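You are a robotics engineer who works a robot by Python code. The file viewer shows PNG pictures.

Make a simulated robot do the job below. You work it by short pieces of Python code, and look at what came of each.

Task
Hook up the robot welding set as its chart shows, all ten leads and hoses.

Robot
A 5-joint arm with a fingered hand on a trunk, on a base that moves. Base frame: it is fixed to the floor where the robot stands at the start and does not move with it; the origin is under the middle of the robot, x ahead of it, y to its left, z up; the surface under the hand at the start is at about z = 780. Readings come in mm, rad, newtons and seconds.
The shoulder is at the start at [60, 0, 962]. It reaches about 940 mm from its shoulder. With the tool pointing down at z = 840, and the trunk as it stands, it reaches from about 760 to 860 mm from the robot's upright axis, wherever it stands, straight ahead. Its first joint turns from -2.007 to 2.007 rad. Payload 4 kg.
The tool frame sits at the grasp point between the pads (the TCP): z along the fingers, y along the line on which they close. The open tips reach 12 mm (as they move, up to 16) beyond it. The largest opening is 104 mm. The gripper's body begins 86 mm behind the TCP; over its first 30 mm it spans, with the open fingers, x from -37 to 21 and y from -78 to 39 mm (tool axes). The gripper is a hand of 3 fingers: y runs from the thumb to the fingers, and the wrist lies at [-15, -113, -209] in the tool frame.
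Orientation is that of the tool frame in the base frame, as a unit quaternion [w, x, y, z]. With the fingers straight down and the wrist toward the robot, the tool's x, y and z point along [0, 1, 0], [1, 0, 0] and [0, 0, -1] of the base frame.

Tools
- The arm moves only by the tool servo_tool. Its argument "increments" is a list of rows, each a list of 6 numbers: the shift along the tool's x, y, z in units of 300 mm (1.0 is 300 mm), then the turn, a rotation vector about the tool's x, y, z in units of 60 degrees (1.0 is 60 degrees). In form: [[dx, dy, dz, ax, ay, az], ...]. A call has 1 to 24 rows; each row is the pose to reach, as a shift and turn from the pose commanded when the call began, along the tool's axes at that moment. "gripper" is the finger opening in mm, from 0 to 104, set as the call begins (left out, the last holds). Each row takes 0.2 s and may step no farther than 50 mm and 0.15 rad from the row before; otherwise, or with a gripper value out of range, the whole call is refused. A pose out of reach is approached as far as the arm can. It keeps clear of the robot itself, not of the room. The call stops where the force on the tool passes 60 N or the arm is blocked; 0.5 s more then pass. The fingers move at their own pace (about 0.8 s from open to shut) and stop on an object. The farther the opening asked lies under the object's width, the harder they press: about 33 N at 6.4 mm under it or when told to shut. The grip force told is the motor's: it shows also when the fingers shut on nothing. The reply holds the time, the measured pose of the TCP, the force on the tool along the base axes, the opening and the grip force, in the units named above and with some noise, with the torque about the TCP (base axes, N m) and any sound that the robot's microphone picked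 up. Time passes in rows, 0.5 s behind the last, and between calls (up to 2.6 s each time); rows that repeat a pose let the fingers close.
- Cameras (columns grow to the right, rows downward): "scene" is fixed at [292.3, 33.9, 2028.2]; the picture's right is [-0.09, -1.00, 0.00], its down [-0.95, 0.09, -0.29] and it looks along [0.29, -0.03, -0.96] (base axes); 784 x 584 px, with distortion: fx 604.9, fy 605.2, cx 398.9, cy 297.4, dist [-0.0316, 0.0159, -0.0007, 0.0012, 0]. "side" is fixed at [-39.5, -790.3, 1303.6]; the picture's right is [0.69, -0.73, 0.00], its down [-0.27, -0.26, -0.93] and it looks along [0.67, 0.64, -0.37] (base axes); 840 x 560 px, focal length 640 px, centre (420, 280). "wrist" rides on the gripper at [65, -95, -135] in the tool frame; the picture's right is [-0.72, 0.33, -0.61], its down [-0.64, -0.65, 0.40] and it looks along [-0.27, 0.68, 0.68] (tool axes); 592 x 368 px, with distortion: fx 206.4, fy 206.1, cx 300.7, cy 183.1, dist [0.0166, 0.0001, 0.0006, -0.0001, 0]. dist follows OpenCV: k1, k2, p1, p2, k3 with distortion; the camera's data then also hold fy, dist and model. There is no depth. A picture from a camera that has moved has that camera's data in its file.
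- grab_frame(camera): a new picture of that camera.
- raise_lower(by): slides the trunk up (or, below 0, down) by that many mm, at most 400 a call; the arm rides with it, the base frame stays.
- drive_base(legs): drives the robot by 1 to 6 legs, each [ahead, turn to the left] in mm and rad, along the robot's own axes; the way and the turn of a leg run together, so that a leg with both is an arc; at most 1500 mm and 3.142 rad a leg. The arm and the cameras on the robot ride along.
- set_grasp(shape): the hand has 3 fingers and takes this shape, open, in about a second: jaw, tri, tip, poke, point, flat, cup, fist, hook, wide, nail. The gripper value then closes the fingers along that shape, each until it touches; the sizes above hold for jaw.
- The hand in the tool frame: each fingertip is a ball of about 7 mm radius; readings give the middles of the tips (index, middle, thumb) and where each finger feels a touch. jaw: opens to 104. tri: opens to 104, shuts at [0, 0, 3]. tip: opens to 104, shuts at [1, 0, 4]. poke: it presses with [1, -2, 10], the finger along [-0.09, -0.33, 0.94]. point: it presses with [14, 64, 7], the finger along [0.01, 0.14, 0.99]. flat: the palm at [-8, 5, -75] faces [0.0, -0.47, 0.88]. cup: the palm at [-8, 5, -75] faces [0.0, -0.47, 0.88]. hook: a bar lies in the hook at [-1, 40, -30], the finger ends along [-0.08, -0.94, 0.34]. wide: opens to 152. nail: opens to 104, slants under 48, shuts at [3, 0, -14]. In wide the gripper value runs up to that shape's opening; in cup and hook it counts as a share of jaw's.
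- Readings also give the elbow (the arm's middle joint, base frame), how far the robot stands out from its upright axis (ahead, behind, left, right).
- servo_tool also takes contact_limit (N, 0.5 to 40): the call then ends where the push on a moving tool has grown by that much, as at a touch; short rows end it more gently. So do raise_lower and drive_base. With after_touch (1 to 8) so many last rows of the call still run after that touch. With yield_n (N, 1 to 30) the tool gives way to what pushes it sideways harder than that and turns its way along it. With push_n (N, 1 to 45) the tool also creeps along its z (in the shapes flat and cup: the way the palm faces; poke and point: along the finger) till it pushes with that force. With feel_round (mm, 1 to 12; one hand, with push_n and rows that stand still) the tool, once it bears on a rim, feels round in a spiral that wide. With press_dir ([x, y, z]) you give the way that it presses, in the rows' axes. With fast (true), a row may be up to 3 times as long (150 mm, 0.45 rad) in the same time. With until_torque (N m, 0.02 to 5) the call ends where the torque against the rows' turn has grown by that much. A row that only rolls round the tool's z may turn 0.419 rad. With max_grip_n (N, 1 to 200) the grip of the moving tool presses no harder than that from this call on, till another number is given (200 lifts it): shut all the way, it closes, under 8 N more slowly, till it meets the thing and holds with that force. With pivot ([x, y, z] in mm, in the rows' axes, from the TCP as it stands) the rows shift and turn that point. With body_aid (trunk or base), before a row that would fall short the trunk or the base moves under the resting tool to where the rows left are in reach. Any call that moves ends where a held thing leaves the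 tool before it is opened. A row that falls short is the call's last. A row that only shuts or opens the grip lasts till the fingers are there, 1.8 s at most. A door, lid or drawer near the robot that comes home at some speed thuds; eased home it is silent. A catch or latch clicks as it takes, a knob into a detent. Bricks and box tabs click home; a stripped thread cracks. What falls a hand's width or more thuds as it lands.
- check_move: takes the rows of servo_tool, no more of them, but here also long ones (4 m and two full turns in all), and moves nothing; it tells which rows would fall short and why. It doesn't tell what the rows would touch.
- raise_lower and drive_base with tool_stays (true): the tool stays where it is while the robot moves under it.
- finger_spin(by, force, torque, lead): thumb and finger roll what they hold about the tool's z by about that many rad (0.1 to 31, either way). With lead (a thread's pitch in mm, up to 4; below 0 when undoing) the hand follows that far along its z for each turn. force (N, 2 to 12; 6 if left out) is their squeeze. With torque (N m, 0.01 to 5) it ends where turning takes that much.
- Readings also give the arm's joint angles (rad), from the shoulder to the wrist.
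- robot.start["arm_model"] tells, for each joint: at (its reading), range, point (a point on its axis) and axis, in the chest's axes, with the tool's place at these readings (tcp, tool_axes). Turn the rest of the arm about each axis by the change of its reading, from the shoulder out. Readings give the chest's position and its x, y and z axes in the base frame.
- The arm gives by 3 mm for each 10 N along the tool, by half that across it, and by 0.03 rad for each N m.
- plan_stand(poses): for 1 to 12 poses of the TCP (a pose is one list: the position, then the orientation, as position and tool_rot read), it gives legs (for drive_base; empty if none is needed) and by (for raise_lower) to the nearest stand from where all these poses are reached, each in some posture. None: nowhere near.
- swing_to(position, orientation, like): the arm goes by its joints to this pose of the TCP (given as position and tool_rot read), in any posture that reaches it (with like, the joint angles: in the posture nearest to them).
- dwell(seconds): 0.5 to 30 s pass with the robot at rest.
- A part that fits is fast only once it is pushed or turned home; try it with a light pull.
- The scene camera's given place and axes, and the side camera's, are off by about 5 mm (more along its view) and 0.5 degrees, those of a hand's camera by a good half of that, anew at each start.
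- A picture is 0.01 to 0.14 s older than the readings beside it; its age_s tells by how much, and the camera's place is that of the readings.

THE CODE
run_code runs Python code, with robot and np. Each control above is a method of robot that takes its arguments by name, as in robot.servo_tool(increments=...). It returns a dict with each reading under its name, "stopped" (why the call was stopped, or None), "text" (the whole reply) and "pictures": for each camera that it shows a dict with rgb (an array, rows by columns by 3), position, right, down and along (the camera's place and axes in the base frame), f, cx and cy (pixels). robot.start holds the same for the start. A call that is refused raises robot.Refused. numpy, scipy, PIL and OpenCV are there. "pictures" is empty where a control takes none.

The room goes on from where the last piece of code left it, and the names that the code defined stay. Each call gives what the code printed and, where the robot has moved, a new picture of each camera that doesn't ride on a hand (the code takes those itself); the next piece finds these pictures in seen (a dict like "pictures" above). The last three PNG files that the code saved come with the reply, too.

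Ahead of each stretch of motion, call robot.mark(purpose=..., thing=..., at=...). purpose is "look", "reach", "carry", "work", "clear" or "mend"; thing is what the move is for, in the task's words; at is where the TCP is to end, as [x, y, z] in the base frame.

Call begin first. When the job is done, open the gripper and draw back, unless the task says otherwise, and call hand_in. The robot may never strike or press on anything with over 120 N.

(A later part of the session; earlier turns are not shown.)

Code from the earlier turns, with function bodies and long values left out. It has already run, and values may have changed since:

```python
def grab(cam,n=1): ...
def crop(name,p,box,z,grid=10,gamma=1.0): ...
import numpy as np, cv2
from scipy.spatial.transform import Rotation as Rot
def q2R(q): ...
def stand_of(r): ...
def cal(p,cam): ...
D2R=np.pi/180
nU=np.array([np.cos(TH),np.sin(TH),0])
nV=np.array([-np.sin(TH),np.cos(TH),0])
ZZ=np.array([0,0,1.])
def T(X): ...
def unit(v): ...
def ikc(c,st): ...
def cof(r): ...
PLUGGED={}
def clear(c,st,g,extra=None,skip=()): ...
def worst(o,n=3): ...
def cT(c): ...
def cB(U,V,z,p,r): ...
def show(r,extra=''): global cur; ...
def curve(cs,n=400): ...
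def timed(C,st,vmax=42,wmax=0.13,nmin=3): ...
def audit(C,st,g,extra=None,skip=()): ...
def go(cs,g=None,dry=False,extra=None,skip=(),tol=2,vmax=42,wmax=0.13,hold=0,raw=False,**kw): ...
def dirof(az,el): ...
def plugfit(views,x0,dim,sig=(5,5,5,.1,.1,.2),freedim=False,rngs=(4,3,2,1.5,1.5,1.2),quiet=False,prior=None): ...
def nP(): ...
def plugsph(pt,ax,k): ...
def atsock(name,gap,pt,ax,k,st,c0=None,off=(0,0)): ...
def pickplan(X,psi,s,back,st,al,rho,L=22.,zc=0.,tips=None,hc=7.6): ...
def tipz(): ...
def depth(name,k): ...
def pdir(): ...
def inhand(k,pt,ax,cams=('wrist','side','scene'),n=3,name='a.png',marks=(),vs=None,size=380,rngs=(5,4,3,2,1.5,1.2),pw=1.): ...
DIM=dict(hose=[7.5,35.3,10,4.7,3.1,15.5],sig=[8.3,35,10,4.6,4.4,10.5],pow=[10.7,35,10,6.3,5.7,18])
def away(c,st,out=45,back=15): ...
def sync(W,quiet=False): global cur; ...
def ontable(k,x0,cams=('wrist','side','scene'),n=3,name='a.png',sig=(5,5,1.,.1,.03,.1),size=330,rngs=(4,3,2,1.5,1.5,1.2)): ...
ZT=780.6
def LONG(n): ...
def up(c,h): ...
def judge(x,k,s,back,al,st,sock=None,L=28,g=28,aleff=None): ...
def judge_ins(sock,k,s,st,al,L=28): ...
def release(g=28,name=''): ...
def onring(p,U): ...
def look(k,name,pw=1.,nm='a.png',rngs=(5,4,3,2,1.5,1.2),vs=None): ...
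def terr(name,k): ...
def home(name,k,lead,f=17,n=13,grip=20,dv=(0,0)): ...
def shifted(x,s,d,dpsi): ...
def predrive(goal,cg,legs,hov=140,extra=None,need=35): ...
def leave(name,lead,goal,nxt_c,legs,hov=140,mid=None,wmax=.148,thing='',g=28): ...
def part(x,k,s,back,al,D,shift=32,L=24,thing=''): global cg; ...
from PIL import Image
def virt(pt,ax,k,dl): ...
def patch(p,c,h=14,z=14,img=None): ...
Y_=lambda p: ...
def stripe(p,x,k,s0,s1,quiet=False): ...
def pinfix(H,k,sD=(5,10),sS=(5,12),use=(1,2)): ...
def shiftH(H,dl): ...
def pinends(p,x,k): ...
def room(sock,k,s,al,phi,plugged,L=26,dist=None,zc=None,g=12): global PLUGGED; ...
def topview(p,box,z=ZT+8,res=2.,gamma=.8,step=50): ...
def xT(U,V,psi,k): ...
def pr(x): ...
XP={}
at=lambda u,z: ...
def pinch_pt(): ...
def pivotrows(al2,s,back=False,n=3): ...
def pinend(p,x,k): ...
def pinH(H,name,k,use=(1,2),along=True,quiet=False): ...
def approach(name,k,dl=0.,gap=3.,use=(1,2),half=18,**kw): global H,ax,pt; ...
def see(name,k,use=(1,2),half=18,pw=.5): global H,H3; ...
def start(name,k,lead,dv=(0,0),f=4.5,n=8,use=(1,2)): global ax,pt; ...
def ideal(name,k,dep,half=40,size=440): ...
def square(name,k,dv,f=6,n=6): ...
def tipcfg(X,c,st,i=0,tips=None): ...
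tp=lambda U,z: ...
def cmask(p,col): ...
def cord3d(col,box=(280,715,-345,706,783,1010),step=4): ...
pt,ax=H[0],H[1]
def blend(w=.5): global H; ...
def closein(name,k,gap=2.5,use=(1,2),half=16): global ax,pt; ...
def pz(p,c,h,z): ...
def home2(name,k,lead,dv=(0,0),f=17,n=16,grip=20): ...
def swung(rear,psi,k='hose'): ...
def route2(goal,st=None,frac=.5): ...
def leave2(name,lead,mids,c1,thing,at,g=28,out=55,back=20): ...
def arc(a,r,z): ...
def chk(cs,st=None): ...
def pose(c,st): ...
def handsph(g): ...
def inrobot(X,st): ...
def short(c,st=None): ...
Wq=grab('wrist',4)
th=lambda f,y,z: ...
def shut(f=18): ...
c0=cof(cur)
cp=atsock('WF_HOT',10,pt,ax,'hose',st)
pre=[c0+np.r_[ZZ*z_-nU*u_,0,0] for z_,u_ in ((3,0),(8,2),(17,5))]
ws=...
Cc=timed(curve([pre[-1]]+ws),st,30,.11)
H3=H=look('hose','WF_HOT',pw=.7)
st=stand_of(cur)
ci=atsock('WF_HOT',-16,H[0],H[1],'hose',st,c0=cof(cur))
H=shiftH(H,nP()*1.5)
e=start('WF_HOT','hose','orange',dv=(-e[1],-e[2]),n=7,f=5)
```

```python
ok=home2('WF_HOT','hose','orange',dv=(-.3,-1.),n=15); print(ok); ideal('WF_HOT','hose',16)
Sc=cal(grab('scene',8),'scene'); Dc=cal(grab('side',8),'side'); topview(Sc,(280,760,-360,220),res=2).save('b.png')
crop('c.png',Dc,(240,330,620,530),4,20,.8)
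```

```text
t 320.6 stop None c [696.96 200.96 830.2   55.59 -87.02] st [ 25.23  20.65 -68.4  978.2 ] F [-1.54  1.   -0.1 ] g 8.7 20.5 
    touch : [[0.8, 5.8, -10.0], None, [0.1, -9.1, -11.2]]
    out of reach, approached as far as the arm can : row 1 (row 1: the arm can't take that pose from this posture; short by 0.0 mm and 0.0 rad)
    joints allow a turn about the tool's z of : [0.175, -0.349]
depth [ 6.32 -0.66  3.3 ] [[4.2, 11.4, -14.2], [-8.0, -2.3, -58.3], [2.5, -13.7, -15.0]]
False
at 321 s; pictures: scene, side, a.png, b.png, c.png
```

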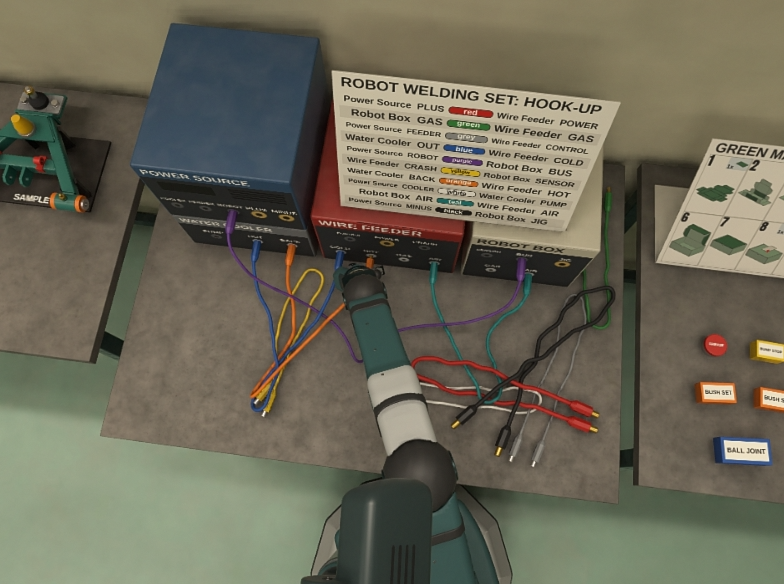

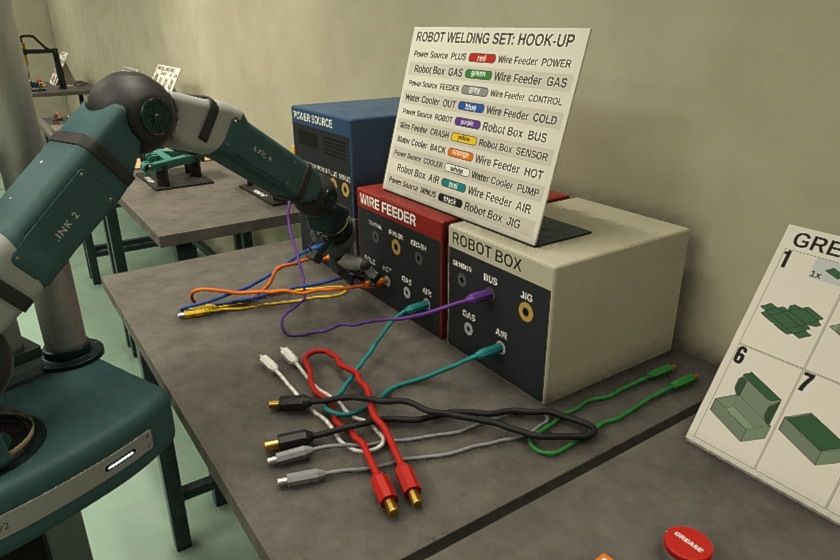

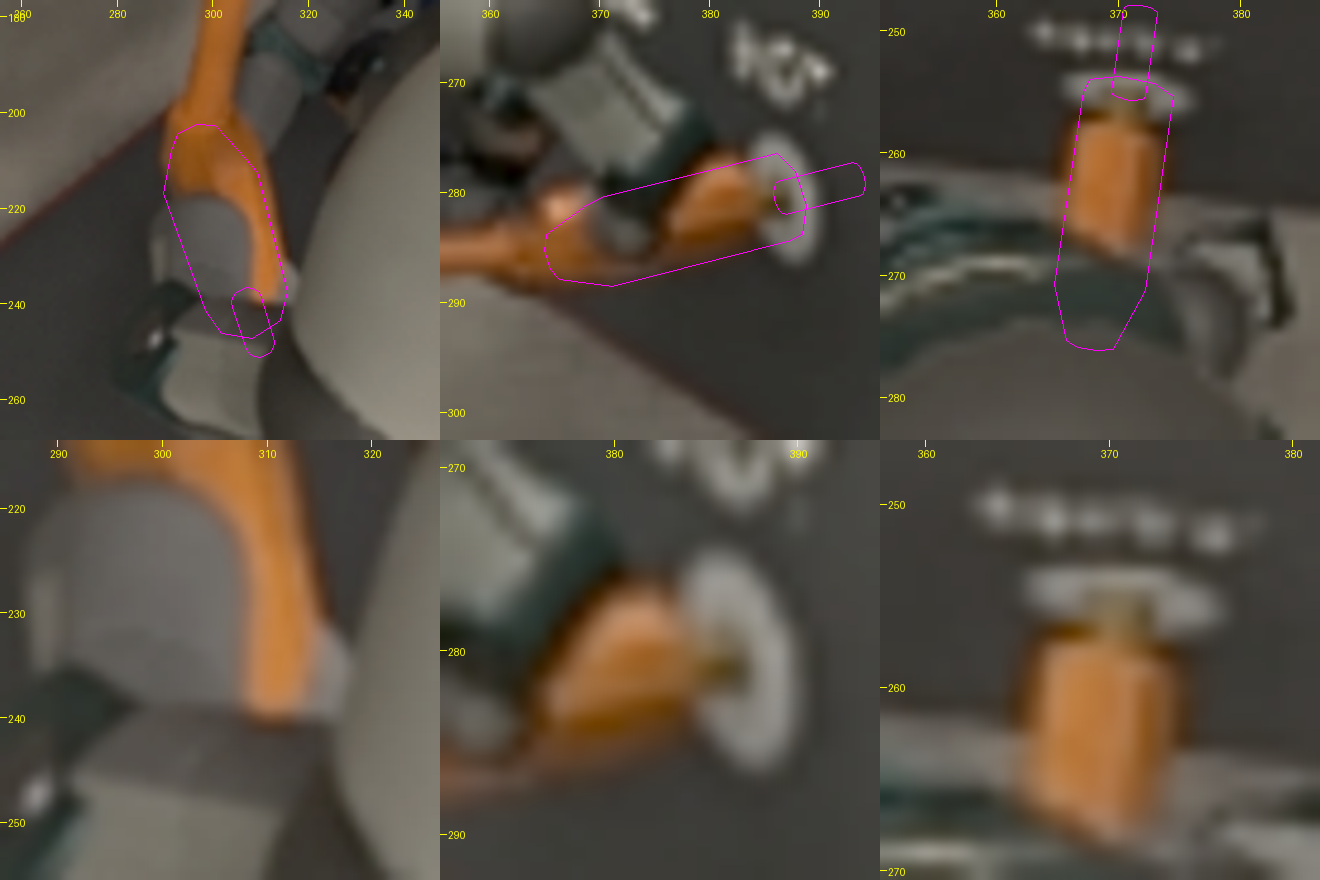

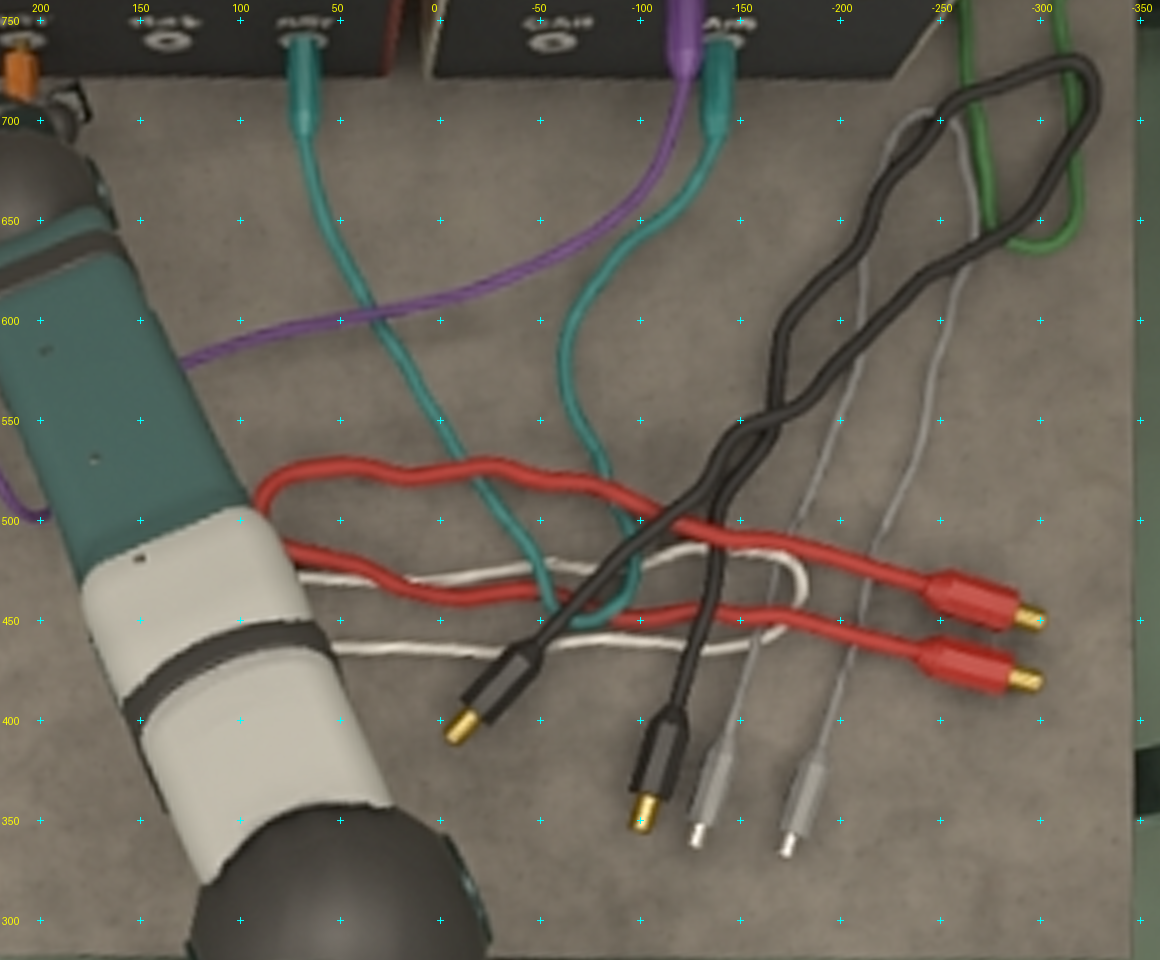

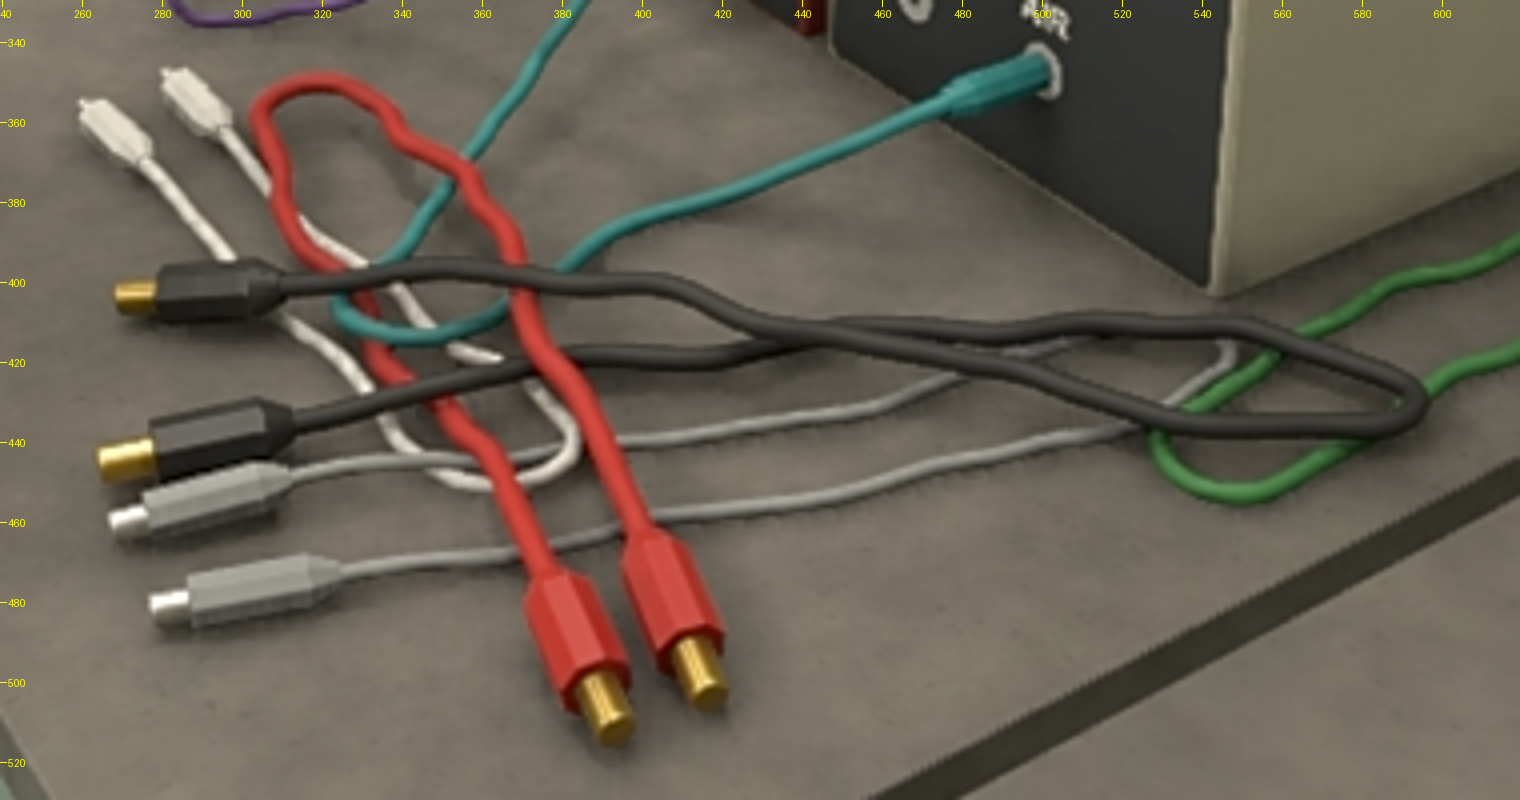

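```python
def yawrow(d,adv):
    """row for a shift d, with the turn that the five joints make on going adv further along the normal"""
    st=stand_of(cur); c0=cof(cur); R0=ikc(c0,st)[1]; R1=ikc(c0+np.r_[d+nP()*adv,0,0],st)[1]
    return np.r_[q2R(cur['tool_rot']).T@d/300,Rot.from_matrix(R0.T@R1).as_rotvec()/(np.pi/3)].tolist()
def home2(name,k,lead,dv=(0,0),f=17,n=16,grip=20):
    d=dv[0]*np.cross(ZZ,nP())+dv[1]*ZZ; rem=max(DIM[k][5]+3-depth(name,k)[0],3)
    rows=[yawrow(d*min(1,.4*(i+1)),rem*min(1,(i+2)/6)) for i in range(n)]
    show(robot.servo_tool(increments=rows,push_n=f,press_dir=pdir(),max_grip_n=grip)); print('depth',depth(name,k),cur['fingertips'])
    if 'snap' in str(cur.get('heard','')) or 'click' in str(cur.get('heard','')): PLUGGED[name]=lead; return True
    return False
def start(name,k,lead,dv=(0,0),f=5,n=8):
    global pt,ax
    pt,ax=H[0],H[1]; e0=depth(name,k)
    robot.mark(purpose='work',thing='%s plug into %s'%(lead,LONG(name)),at=(np.array(cur['position'])+nP()*(DIM[k][5]-e0[0])).tolist())
    d=dv[0]*np.cross(ZZ,nP())+dv[1]*ZZ
    if np.linalg.norm(d)>.8 and e0[0]>-4: show(robot.servo_tool(increments=[yawrow(d,0)])); d=d*0
    show(robot.servo_tool(increments=[yawrow(d,(4-e0[0])*(i+1)/n) for i in range(n)],push_n=f,press_dir=pdir())); W=grab('wrist',4); sync(W,True)
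    e=depth(name,k); print('from',e0,'to',e,'F %.1f'%(np.array(cur['ft_force'])@nP())); return e
ok=home2('WF_HOT','hose','orange',dv=(0,-.7),n=14); print(ok); ideal('WF_HOT','hose',16)
```

```text
t 322.9 stop None c [708.26 202.16 828.7   55.71 -87.35] st [ 23.73  21.45 -68.4  978.8 ] F [-12.71   0.14   1.  ] g 9.3 20.1 
    mean force : [-10.2, 3.13, -0.23]
    touch : [[2.5, 6.0, -10.5], None, [1.9, -9.2, -12.4]]
    out of reach, approached as far as the arm can : row 11 (row 11: the arm can't take that pose from this posture; short by 0.0 mm and 0.0 rad)
    joints allow a turn about the tool's z of : [0.175, -0.349]
    heard : snap
depth [17.63  0.56  1.75] [[4.2, 11.4, -14.2], [-8.0, -2.3, -58.3], [4.5, -14.5, -15.0]]
True
at 323 s; pictures: scene, side, a.png
```

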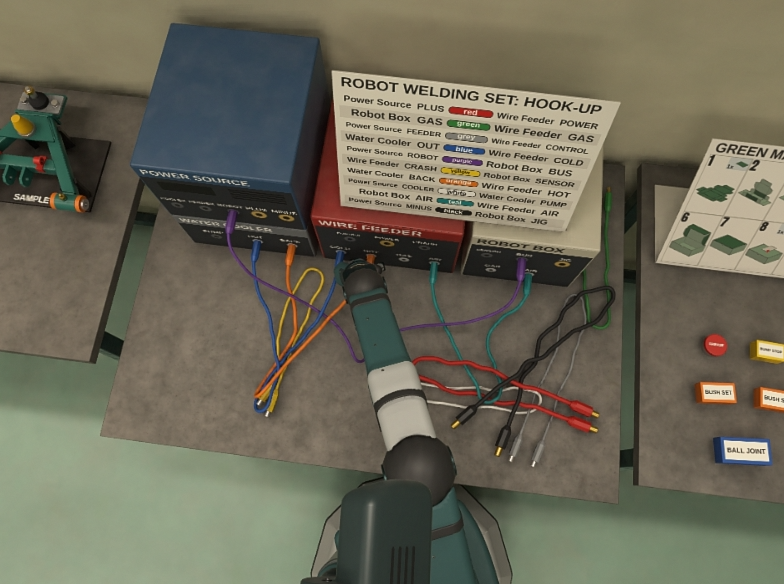

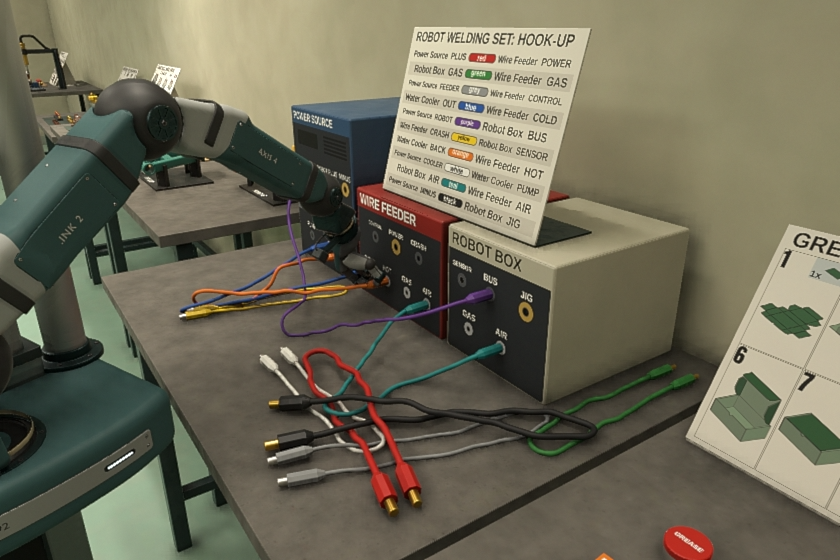

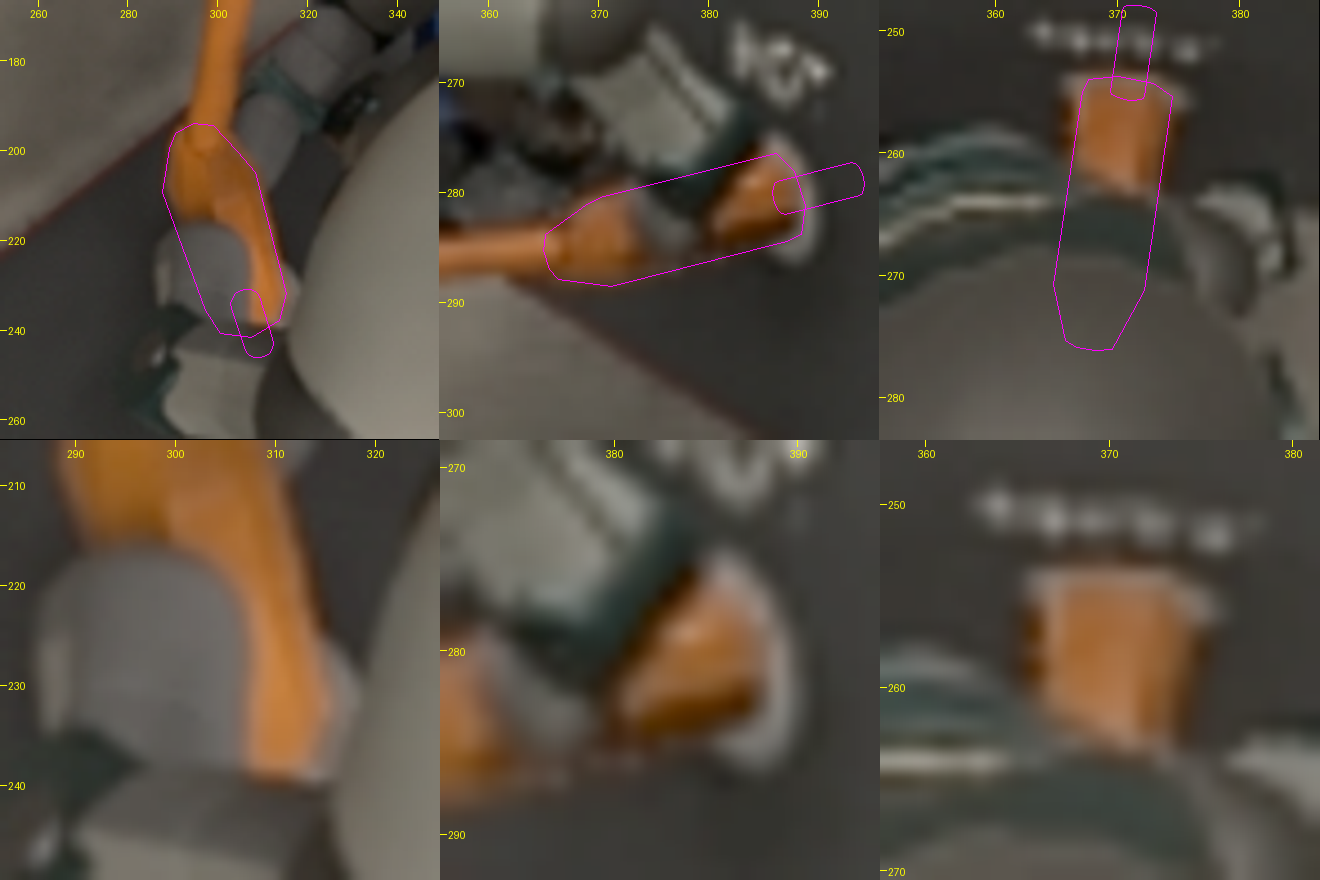

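```python
x=ontable('pow',xT(404,-19,136,'pow'),cams=('side','scene'),sig=(4,4,1,.1,.05,.3)); XP['black1']=x; print(pr(x))
vs=[(Dc,cur),(Sc,cur)]
for nm_,g0 in (('black2',xT(362,-106,166,'pow')),('red1',xT(453,-287,-104,'pow')),('red2',xT(422,-283,-103,'pow'))):
    print(plugfit(vs,g0,DIM['pow'],sig=(4,4,.5,.1,.02,.3),freedim=True)[6:]); XP[nm_]=plugfit(vs,g0,DIM['pow'],sig=(4,4,.5,.1,.02,.3),quiet=True); print(nm_,pr(XP[nm_]))
st=stand_of(cur)
for al_ in (30,36,42): cg=judge(x,'pow',-1,True,al_,st,sock='RB_JIG',L=26,g=33)
judge_ins('RB_JIG','pow',-1,st,15,L=26); print(cT(cg))
```

```text
fit face [403.78 -17.   789.89] az 137.3 el 4.9 roll 1 n [62, 67] med 0.47 sd [0.13 0.17 0.2 ] [0.35 0.51] 
[403.8 -17.  789.9 137.3   4.9   0.8]
  fit face [ 361.95 -104.55  791.74] az 161.1 el -0.2 roll -37 n [97, 49] med 0.52 sd [0.21 0.16 0.12] [0.37 0.31] [11.73 36.42 10.64  7.14  5.87 18.24]
[11.73 36.42 10.64  7.14  5.87 18.24]
black2 [ 361.9 -103.8  792.4  163.8   -2.1   -0.3]
  fit face [ 454.63 -282.65  792.25] az -105.2 el -9.6 roll -2 n [113, 66] med 0.42 sd [0.18 0.23 0.22] [0.26 0.74] [10.9  35.19 10.49  6.84  5.91 18.88]
[10.9  35.19 10.49  6.84  5.91 18.88]
red1 [ 454.1 -283.6  792.3 -104.1  -13.6   -6.3]
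  fit face [ 423.06 -280.96  793.61] az -103.6 el -4.9 roll 2 n [107, 68] med 0.57 sd [0.15 0.21 0.21] [0.21 0.62] [10.87 36.21 10.4   6.24  5.99 18.01]
[10.87 36.21 10.4   6.24  5.99 18.01]
red2 [ 422.7 -281.2  793.1 -102.5  -10.    -7.5]
st [ 23.73  21.45 -68.4  978.8 ] pick mis -14.8 phi -1 reach 517 marg 0.47 [('RB_BUS', 67.5), ('RB_AIR', 74.7)] q7 136
   ins RB_JIG phi -10 roll 46 reach 603 marg 0.85 [('RB_BUS', 7.8), ('RB', 12.2), ('RB_AIR', 48.1)] {'side': 4, 'scene': 0}
st [ 23.73  21.45 -68.4  978.8 ] pick mis -10.9 phi -2 reach 529 marg 0.41 [('RB_BUS', 54.4), ('RB_AIR', 67.0)] q7 130
   ins RB_JIG phi -10 roll 49 reach 584 marg 0.77 [('RB_BUS', 5.9), ('RB', 14.3), ('RB_AIR', 47.2)] {'side': 4, 'scene': 2}
st [ 23.73  21.45 -68.4  978.8 ] pick mis -7.7 phi -2 reach 541 marg 0.33 [('RB_BUS', 39.1), ('RB_AIR', 62.6)] q7 124
   ins RB_JIG phi -10 roll 52 reach 565 marg 0.68 [('RB_BUS', 2.3), ('RB', 15.5), ('RB_AIR', 45.9)] {'side': 5, 'scene': 5}
   ins RB_JIG phi -10 roll 40 reach 654 marg 0.38 [('RB', 7.4), ('RB_BUS', 11.3), ('chart', 37.9)] {'side': 2, 'scene': 0}
[415.63 -26.23 780.01 143.59 123.76]
at 323 s; pictures: a.png
```

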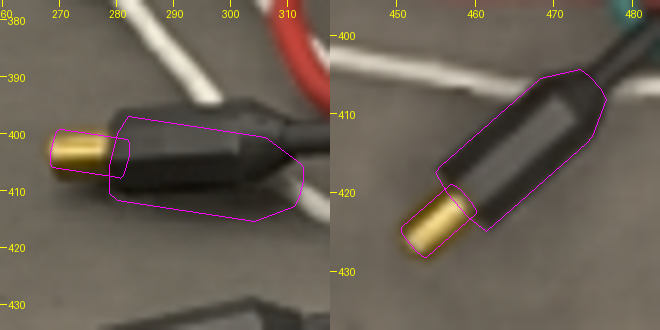

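```python
DIM['pow']=[11.,36,10.4,6.5,5.9,18.3]
g0=x.copy(); g0[2]=793; g0[4]=-.17
x=ontable('pow',g0,cams=('side','scene'),sig=(3,3,2,.05,.08,.3),name='b.png'); XP['black1']=x; print(pr(x))
def pickT(x,k,s,back,al,L,st,rho=0.,dz=.8):
    """pinch config for a plug that may lie tilted or raised"""
    Pn=x[:3]-dirof(x[3],x[4])*L
    cg,e,pt,ax,hz=pickplan(np.r_[x[:2],ZT+DIM[k][0]],x[3],s,back,st,al*D2R,rho*D2R,L=L,hc=max(8.8,Pn[2]-ZT+dz-1.3)); return cg,e,pt,ax,Pn[2]-ZT
cg,e_,pt_,ax_,hp=pickT(x,'pow',-1,True,38,26,st); print(cT(cg),np.degrees(e_),hp)
ch=up(cg,36)
mids=[cB(620,200,930,62,-65),cB(520,110,985,85,0),cB(440,10,930,120,85),up(ch,35)]
c0=cof(cur); go([away(c0,st,25,5),away(c0,st,55,20)]+mids+[ch],g=35,skip=('WF_HOT',),wmax=.148,dry=True)
```

```text
fit face [403.89 -16.96 791.67] az 137.1 el -8.6 roll 10 n [64, 68] med 0.53 sd [0.12 0.16 0.15] [0.36 0.45] 
[403.9 -17.  791.7 137.1  -8.6  10.2]
[416.39 -26.59 784.65 141.   127.61] -9.500872866609122 14.948871290330544
rows 34 clear [('WF_COLD', -6.4), ('WF', 13.9), ('tips', 43.4), ('table', 44.0)] margin 0.28
at 323 s; pictures: b.png
```

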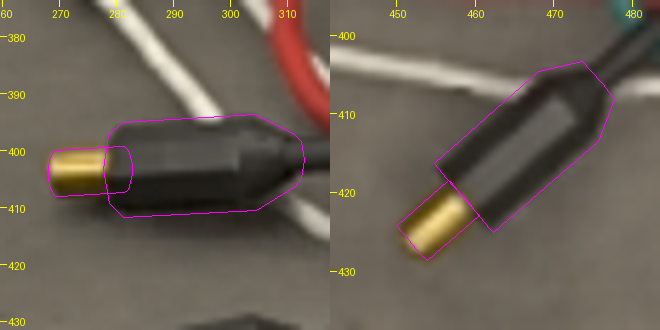

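```python
def leave3(name,lead,mids,c1,thing,at,g=28,g2=None,out=55,back=20,tol=-1.5,n1=None):
    mk=lambda c0,st:timed(curve([c0,away(c0,st,25,5),away(c0,st,out,back)]+list(mids)+[c1]),st,42,.148)
    c0=cof(cur); st=stand_of(cur); w,m=audit(mk(c0,st),st,g,skip=(name,)); assert min(w.values())>tol and m>0,(worst(w),m)
    release(g,'%s plug in %s'%(lead,LONG(name))); c0=cof(cur); st=stand_of(cur); Cq=list(mk(c0,st))
    robot.mark(purpose='reach',thing=thing,at=list(map(float,at[:3])))
    if g2 is None: return go(Cq,raw=True,skip=(name,),tol=tol-1.5)
    n1=n1 or max(len(Cq)-22,8); go(Cq[:n1],raw=True,skip=(name,),tol=tol-1.5); return go(Cq[n1:],raw=True,g=g2,tol=0)
leave3('WF_HOT','orange',mids,ch,'black power plug',cg,g=23,g2=35,tol=-2)
x=ontable('pow',x,sig=(3,3,2,.05,.08,.3)); print(pr(x),cur['fingertips'],tipz())
Wq=grab('wrist',4); Image.fromarray(Wq['rgb']).resize((1184,736),Image.LANCZOS).save('w.png')
```

```text
Traceback (most recent call last):
  File "code163", line 8, in <module>
    leave3('WF_HOT','orange',mids,ch,'black power plug',cg,g=23,g2=35,tol=-2)
    ~~~~~~^^^^^^^^^^^^^^^^^^^^^^^^^^^^^^^^^^^^^^^^^^^^^^^^^^^^^^^^^^^^^^^^^^^
  File "code163", line 3, in leave3
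    c0=cof(cur); st=stand_of(cur); w,m=audit(mk(c0,st),st,g,skip=(name,)); assert min(w.values())>tol and m>0,(worst(w),m)
                                                                                  ^^^^^^^^^^^^^^^^^^^^^^^^^^^
AssertionError: ([('WF_COLD', -2.7), ('WF', 13.9), ('tips', 43.4)], np.float64(0.27615738369926124))
at 323 s; pictures: none, as the robot has not moved
```

```python
c0=cof(cur); st=stand_of(cur); Rc=ikc(c0,st)[1]; print([T(Rc[:,i]).round(2) for i in range(3)])
for nm_,cs_ in (('away',[away(c0,st,o_,o_*.25) for o_ in (0,6,12,18,25,35,45)]),('away+right',[away(c0,st,o_,o_*.25)+np.r_[-nV*min(o_*.4,o_*.1+4),0,0] for o_ in (0,6,12,18,25,35,45)]),('up',[c0+np.r_[ZZ*o_*.85-nP()*o_*.5,0,0] for o_ in (0,6,12,18,25,35,45)])):
    print(nm_,[round(clear(c_,st,23,skip=('WF_HOT',))[0]['WF_COLD'],1) for c_ in cs_],[round(clear(c_,st,23)[0]['WF_HOT'],1) for c_ in cs_])
```

```text
[array([-0.78, -0.27, -0.56]), array([ 0.04,  0.88, -0.48]), array([ 0.62, -0.39, -0.68])]
away [np.float64(-1.3), np.float64(-3.8), np.float64(-4.0), np.float64(-1.9), np.float64(0.6), np.float64(3.4), np.float64(9.9)] [np.float64(1.7), np.float64(3.4), np.float64(6.7), np.float64(10.9), np.float64(16.5), np.float64(25.3), np.float64(34.5)]
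away+right [np.float64(-1.3), np.float64(-1.6), np.float64(-0.2), np.float64(1.5), np.float64(4.8), np.float64(7.9), np.float64(12.7)] [np.float64(1.7), np.float64(3.6), np.float64(4.3), np.float64(7.6), np.float64(12.7), np.float64(20.9), np.float64(29.6)]
up [np.float64(-1.3), np.float64(-1.0), np.float64(0.8), np.float64(3.6), np.float64(7.8), np.float64(14.7), np.float64(20.6)] [np.float64(1.7), np.float64(3.0), np.float64(3.1), np.float64(4.5), np.float64(7.5), np.float64(13.4), np.float64(20.3)]
at 323 s; pictures: none, as the robot has not moved
```

```python
def leave3(name,lead,mids,c1,thing,at,g=28,g2=None,outdir=None,tol=-1.5,n1=None):
    def mk(c0,st):
        w=[away(c0,st,25,5),away(c0,st,55,20)] if outdir is None else [c0+np.r_[outdir*25,0,0],c0+np.r_[outdir*58,0,0]]
        return timed(curve([c0]+w+list(mids)+[c1]),st,42,.148)
    c0=cof(cur); st=stand_of(cur); w,m=audit(mk(c0,st),st,g,skip=(name,)); assert min(w.values())>tol and m>0,(worst(w),m)
    release(g,'%s plug in %s'%(lead,LONG(name))); c0=cof(cur); st=stand_of(cur); Cq=list(mk(c0,st))
    robot.mark(purpose='reach',thing=thing,at=list(map(float,at[:3])))
    if g2 is None: return go(Cq,raw=True,skip=(name,),tol=tol-3)
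    n1=n1 or max(len(Cq)-22,8); go(Cq[:n1],raw=True,skip=(name,),tol=tol-3); return go(Cq[n1:],raw=True,g=g2,tol=0)
leave3('WF_HOT','orange',mids,ch,'black power plug',cg,g=23,g2=35,tol=-2,outdir=ZZ*.85-nP()*.5)
x=ontable('pow',x,sig=(3,3,2,.05,.08,.3)); print(pr(x),cur['fingertips'],tipz())
Wq=grab('wrist',4); Image.fromarray(Wq['rgb']).resize((1184,736),Image.LANCZOS).save('w.png')
```

```text
t 323.8 stop None c [706.31 201.23 827.6   55.71 -87.26] st [ 25.31  20.77 -68.4  979.  ] F [-1.84 -4.28 -1.4 ] g 23.4 0.1 
    touch : [[-1.7, 52.3, -42.2], None, None]
    joints allow a turn about the tool's z of : [0.175, -0.349]
rows 12 clear [('WF_COLD', 3.0), ('WF', 20.1), ('table', 47.8), ('tips', 54.2)] margin 0.34
t 326.8 stop None c [545.27 128.55 969.5   80.38 -13.34] st [ 25.32  21.18 -68.4  979.  ] F [ 1.33 -0.94  0.8 ] g 23.6 0.0 
    joints allow a turn about the tool's z of : [0.0, 0.0]
   err [ 2.79 -0.56  0.84 -0.12 -0.05]
rows 22 clear [('tips', 43.4), ('table', 44.0), ('RB_BUS', 49.3), ('RB_AIR', 81.7)] margin 0.28
t 331.7 stop None c [416.18 -27.37 818.   141.46 126.85] st [ 25.34  21.08 -68.4  979.  ] F [-0.63  0.07  0.  ] g 34.7 0.1 
    joints allow a turn about the tool's z of : [0.0, 0.0]
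   err [-0.21 -0.78 -2.65  0.46 -0.76]
  fit face [404.12 -16.04 790.89] az 138.1 el -6.3 roll 11 n [87, 40, 50] med 0.95 sd [0.13 0.11 0.12] [0.23 0.26] 
  sync [ 0.33  1.34 -1.18]
[404.1 -16.  790.9 138.1  -6.3  11.1] [[1.1, 24.6, -13.5], [-7.5, -3.2, -47.6], [1.3, -24.3, -15.4]] [45.99 47.55]
at 332 s; pictures: scene, side, a.png, w.png
```

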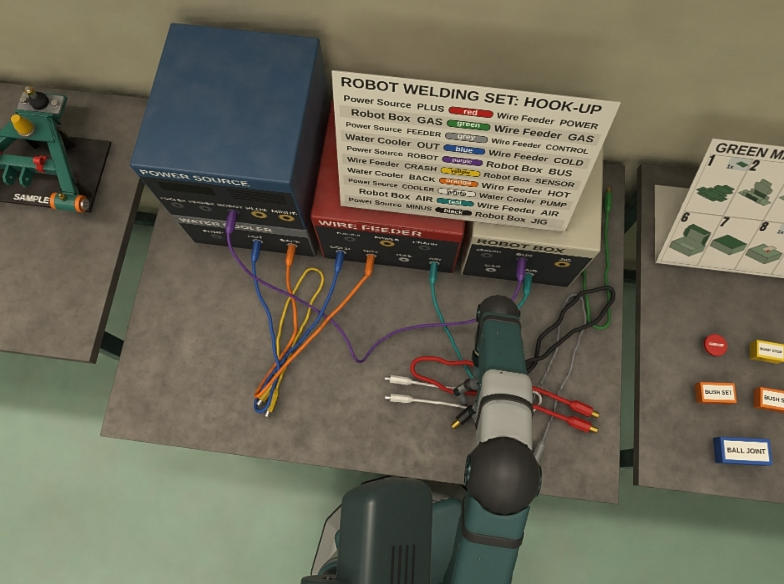

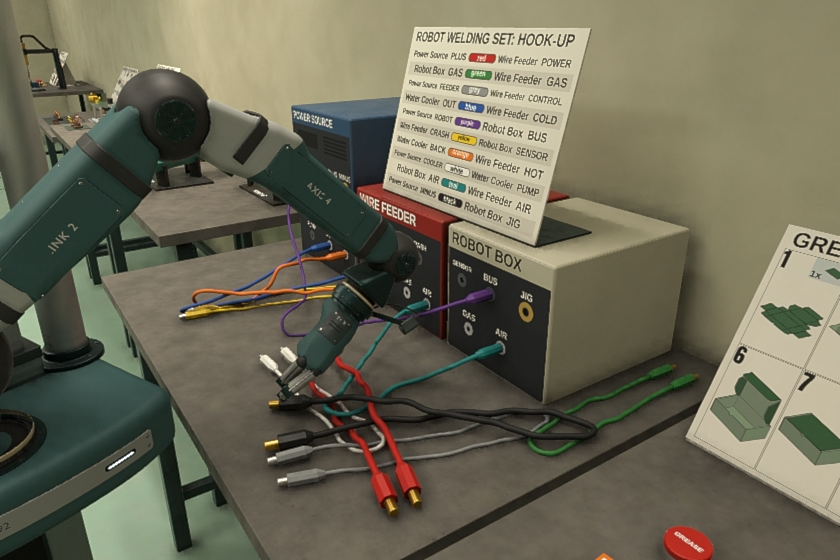

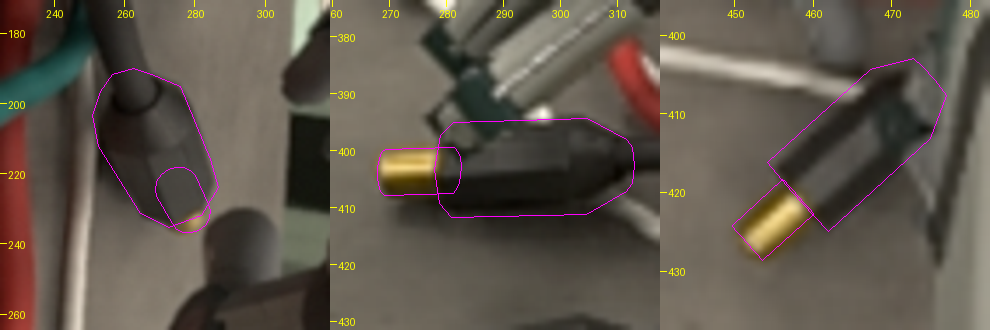

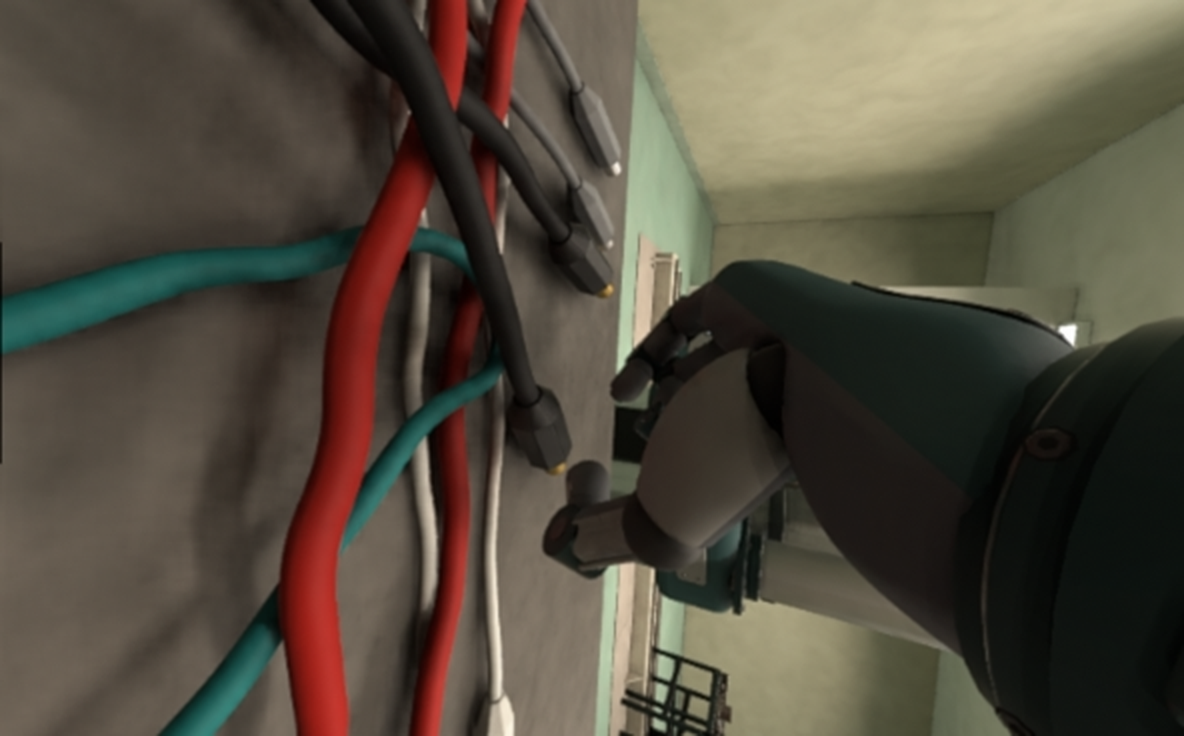

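```python
def grasp2(x,k,s,back,al,L=27,f=20,dz=.5,dy=0.,rho=0.,pw=.4):
    """pinch at the height of the plug's axis, without pressing on the table"""
    global pt,ax,H,cg
    st=stand_of(cur); cg,e,pt,ax,hp=pickT(x,k,s,back,al,L,st,rho,dz); print('mis %.1f axis height %.1f'%(np.degrees(e),hp))
    R=ikc(cg,st)[1]; ax=R.T@dirof(x[3],x[4]); pt=R.T@(x[:3]-cg[:3])
    y=R[:,1]; cg[:3]+=dy*unit([y[0],y[1],0]); h=cof(cur)[2]-cg[2]
    go([up(cg,h*t) for t in ((.7,.35,.1,0) if h>12 else (.5,0))],raw=True,tol=-2); print('tips at',tipz())
    if np.linalg.norm(cur['ft_force'])>5: print('TOUCH'); return False
    ok=shut(f); H=inhand(k,pt,ax,pw=pw); pt,ax=H[0],H[1]; sync(H[3][0][0],True); return ok
x[2]=791.3; x[4]=-7.5*D2R
ok=grasp2(x,'pow',-1,True,38,L=26); print(ok)
```

```text
mis -10.3 axis height 14.1
rows 4 clear [('tips', 6.3), ('table', 6.9), ('RB_BUS', 51.3), ('RB_AIR', 66.7)] margin 0.34
t 332.9 stop None c [416.06 -25.86 785.9  141.37 127.44] st [ 25.32  21.18 -68.4  979.  ] F [0.48 0.61 0.2 ] g 34.7 0.1 
    joints allow a turn about the tool's z of : [0.0, 0.0]
   err [-0.85 -0.52  2.4   0.37 -0.17]
tips at [15.31 16.48]
t 334.2 stop None c [415.97 -25.88 785.9  141.22 127.31] st [ 25.32  21.18 -68.4  979.  ] F [ 0.51  0.01 -0.2 ] g 16.7 20.0 
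    mean force : [0.02, 0.03, 0.22]
    touch : [[-1.4, 10.2, -8.2], None, [1.2, -11.7, -11.9]]
    joints allow a turn about the tool's z of : [0.0, 0.0]
[[4.0, 15.0, -14.2], [-7.6, -4.7, -48.4], [2.6, -17.2, -15.1]] [13.98 15.53]
  fit face [407.08 -14.75 790.81] az 129.1 el -5.2 roll 6 n [32, 18, 49] med 0.65 sd [0.14 0.2  0.17] [0.65 0.31] 
  in hand [-14.46   0.06   3.98] [-0.727, 0.02, 0.687] offset y,out [0.71 1.31] L 25.7
True
at 335 s; pictures: scene, side, a.png
```

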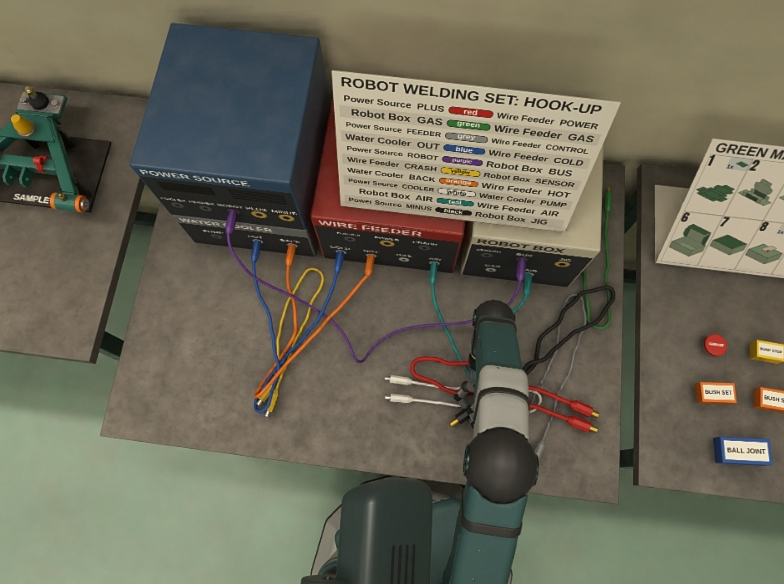

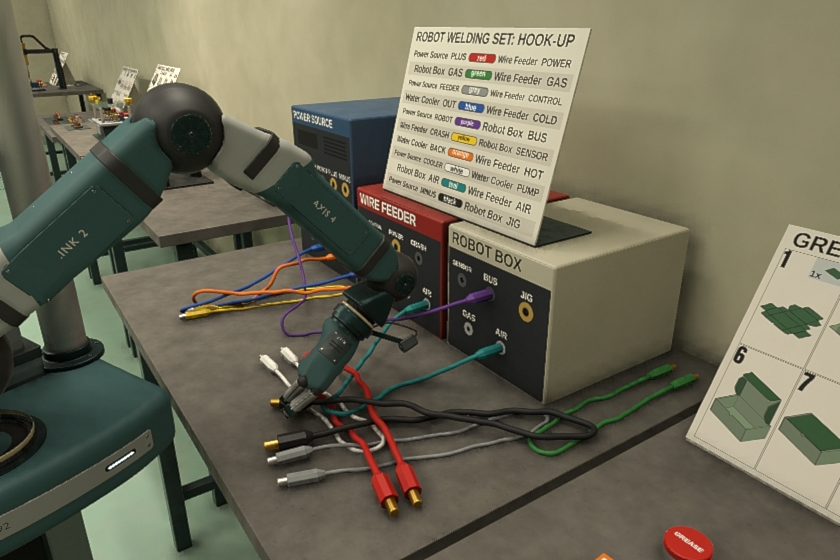

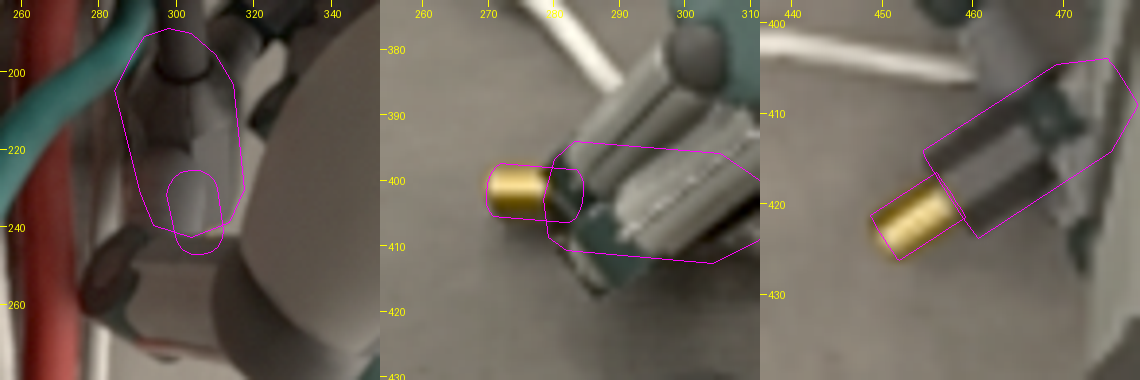

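```python
st=stand_of(cur); c0=cof(cur)
axg=Rot.from_rotvec([0,-10*D2R,0]).apply(ax); ptg=pinch_pt()+25.7*axg
cp=atsock('RB_JIG',14,ptg,axg,'pow',st); print(cT(cp))
robot.mark(purpose='carry',thing='black plug to Robot Box JIG',at=cp[:3].tolist())
pre=[up(c0,z_) for z_ in (3,8,17)]
ws=[cB(435,-45,860,132,115),cB(490,-110,950,105,50),cB(550,-185,985,82,-40),cB(605,-200,960,70,-100),cp+np.r_[-nP()*18+ZZ*6-nV*5,0,0],cp]
Cc=timed(curve([pre[-1]]+ws),st,30,.135)
go(pre+list(Cc),raw=True,extra=plugsph(pt,ax,'pow'),tol=-1.5,skip=('RB_JIG',)); print(cur['fingertips'])
pt,ax=ptg,axg; H3=H=look('pow','RB_JIG',pw=1.2,rngs=(7,5,4,3,2,1.5,1.2))
```

```text
[ 673.81 -187.73  908.17   62.71 -122.07]
rows 39 clear [('table', 2.9), ('RB_BUS', 6.8), ('tips', 10.8), ('RB', 15.3)] margin 0.34
t 340.1 stop None c [ 520.23 -149.17  970.5    92.91    3.44] st [ 25.34  21.08 -68.4  979.  ] F [ 0.43 -0.11 -0.6 ] g 13.1 20.0 
    touch : [[7.2, 11.0, -13.2], None, [4.1, -10.8, -13.3]]
    joints allow a turn about the tool's z of : [0.0, 0.0]
t 344.3 stop None c [ 673.9  -186.68  906.8    62.61 -122.4 ] st [ 25.34  21.08 -68.4  979.  ] F [ 0.32  0.89 -0.2 ] g 12.8 20.0 
    touch : [[3.8, 10.0, -12.1], None, [3.9, -12.5, -12.8]]
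    joints allow a turn about the tool's z of : [0.0, 0.0]
   err [ 0.09  1.04 -1.37 -0.1  -0.33]
[[4.5, 14.6, -12.9], [-8.5, -2.4, -59.2], [4.4, -17.3, -13.7]]
  no rings
  fit face [ 687.33 -183.87  912.35] az -3.7 el 1.2 roll -55 n [10, 27, 19] med 0.43 sd [0.28 0.15 0.14] [0.39 0.4 ] 
  in hand [-13.83  -2.38   2.44] [-0.813, -0.039, 0.581] offset y,out [-0.04  2.18] L 24.0
  tip-socket [-15.4   -4.21  -3.22] ang [-3.52  1.17]
at 344 s; pictures: scene, side, a.png
```

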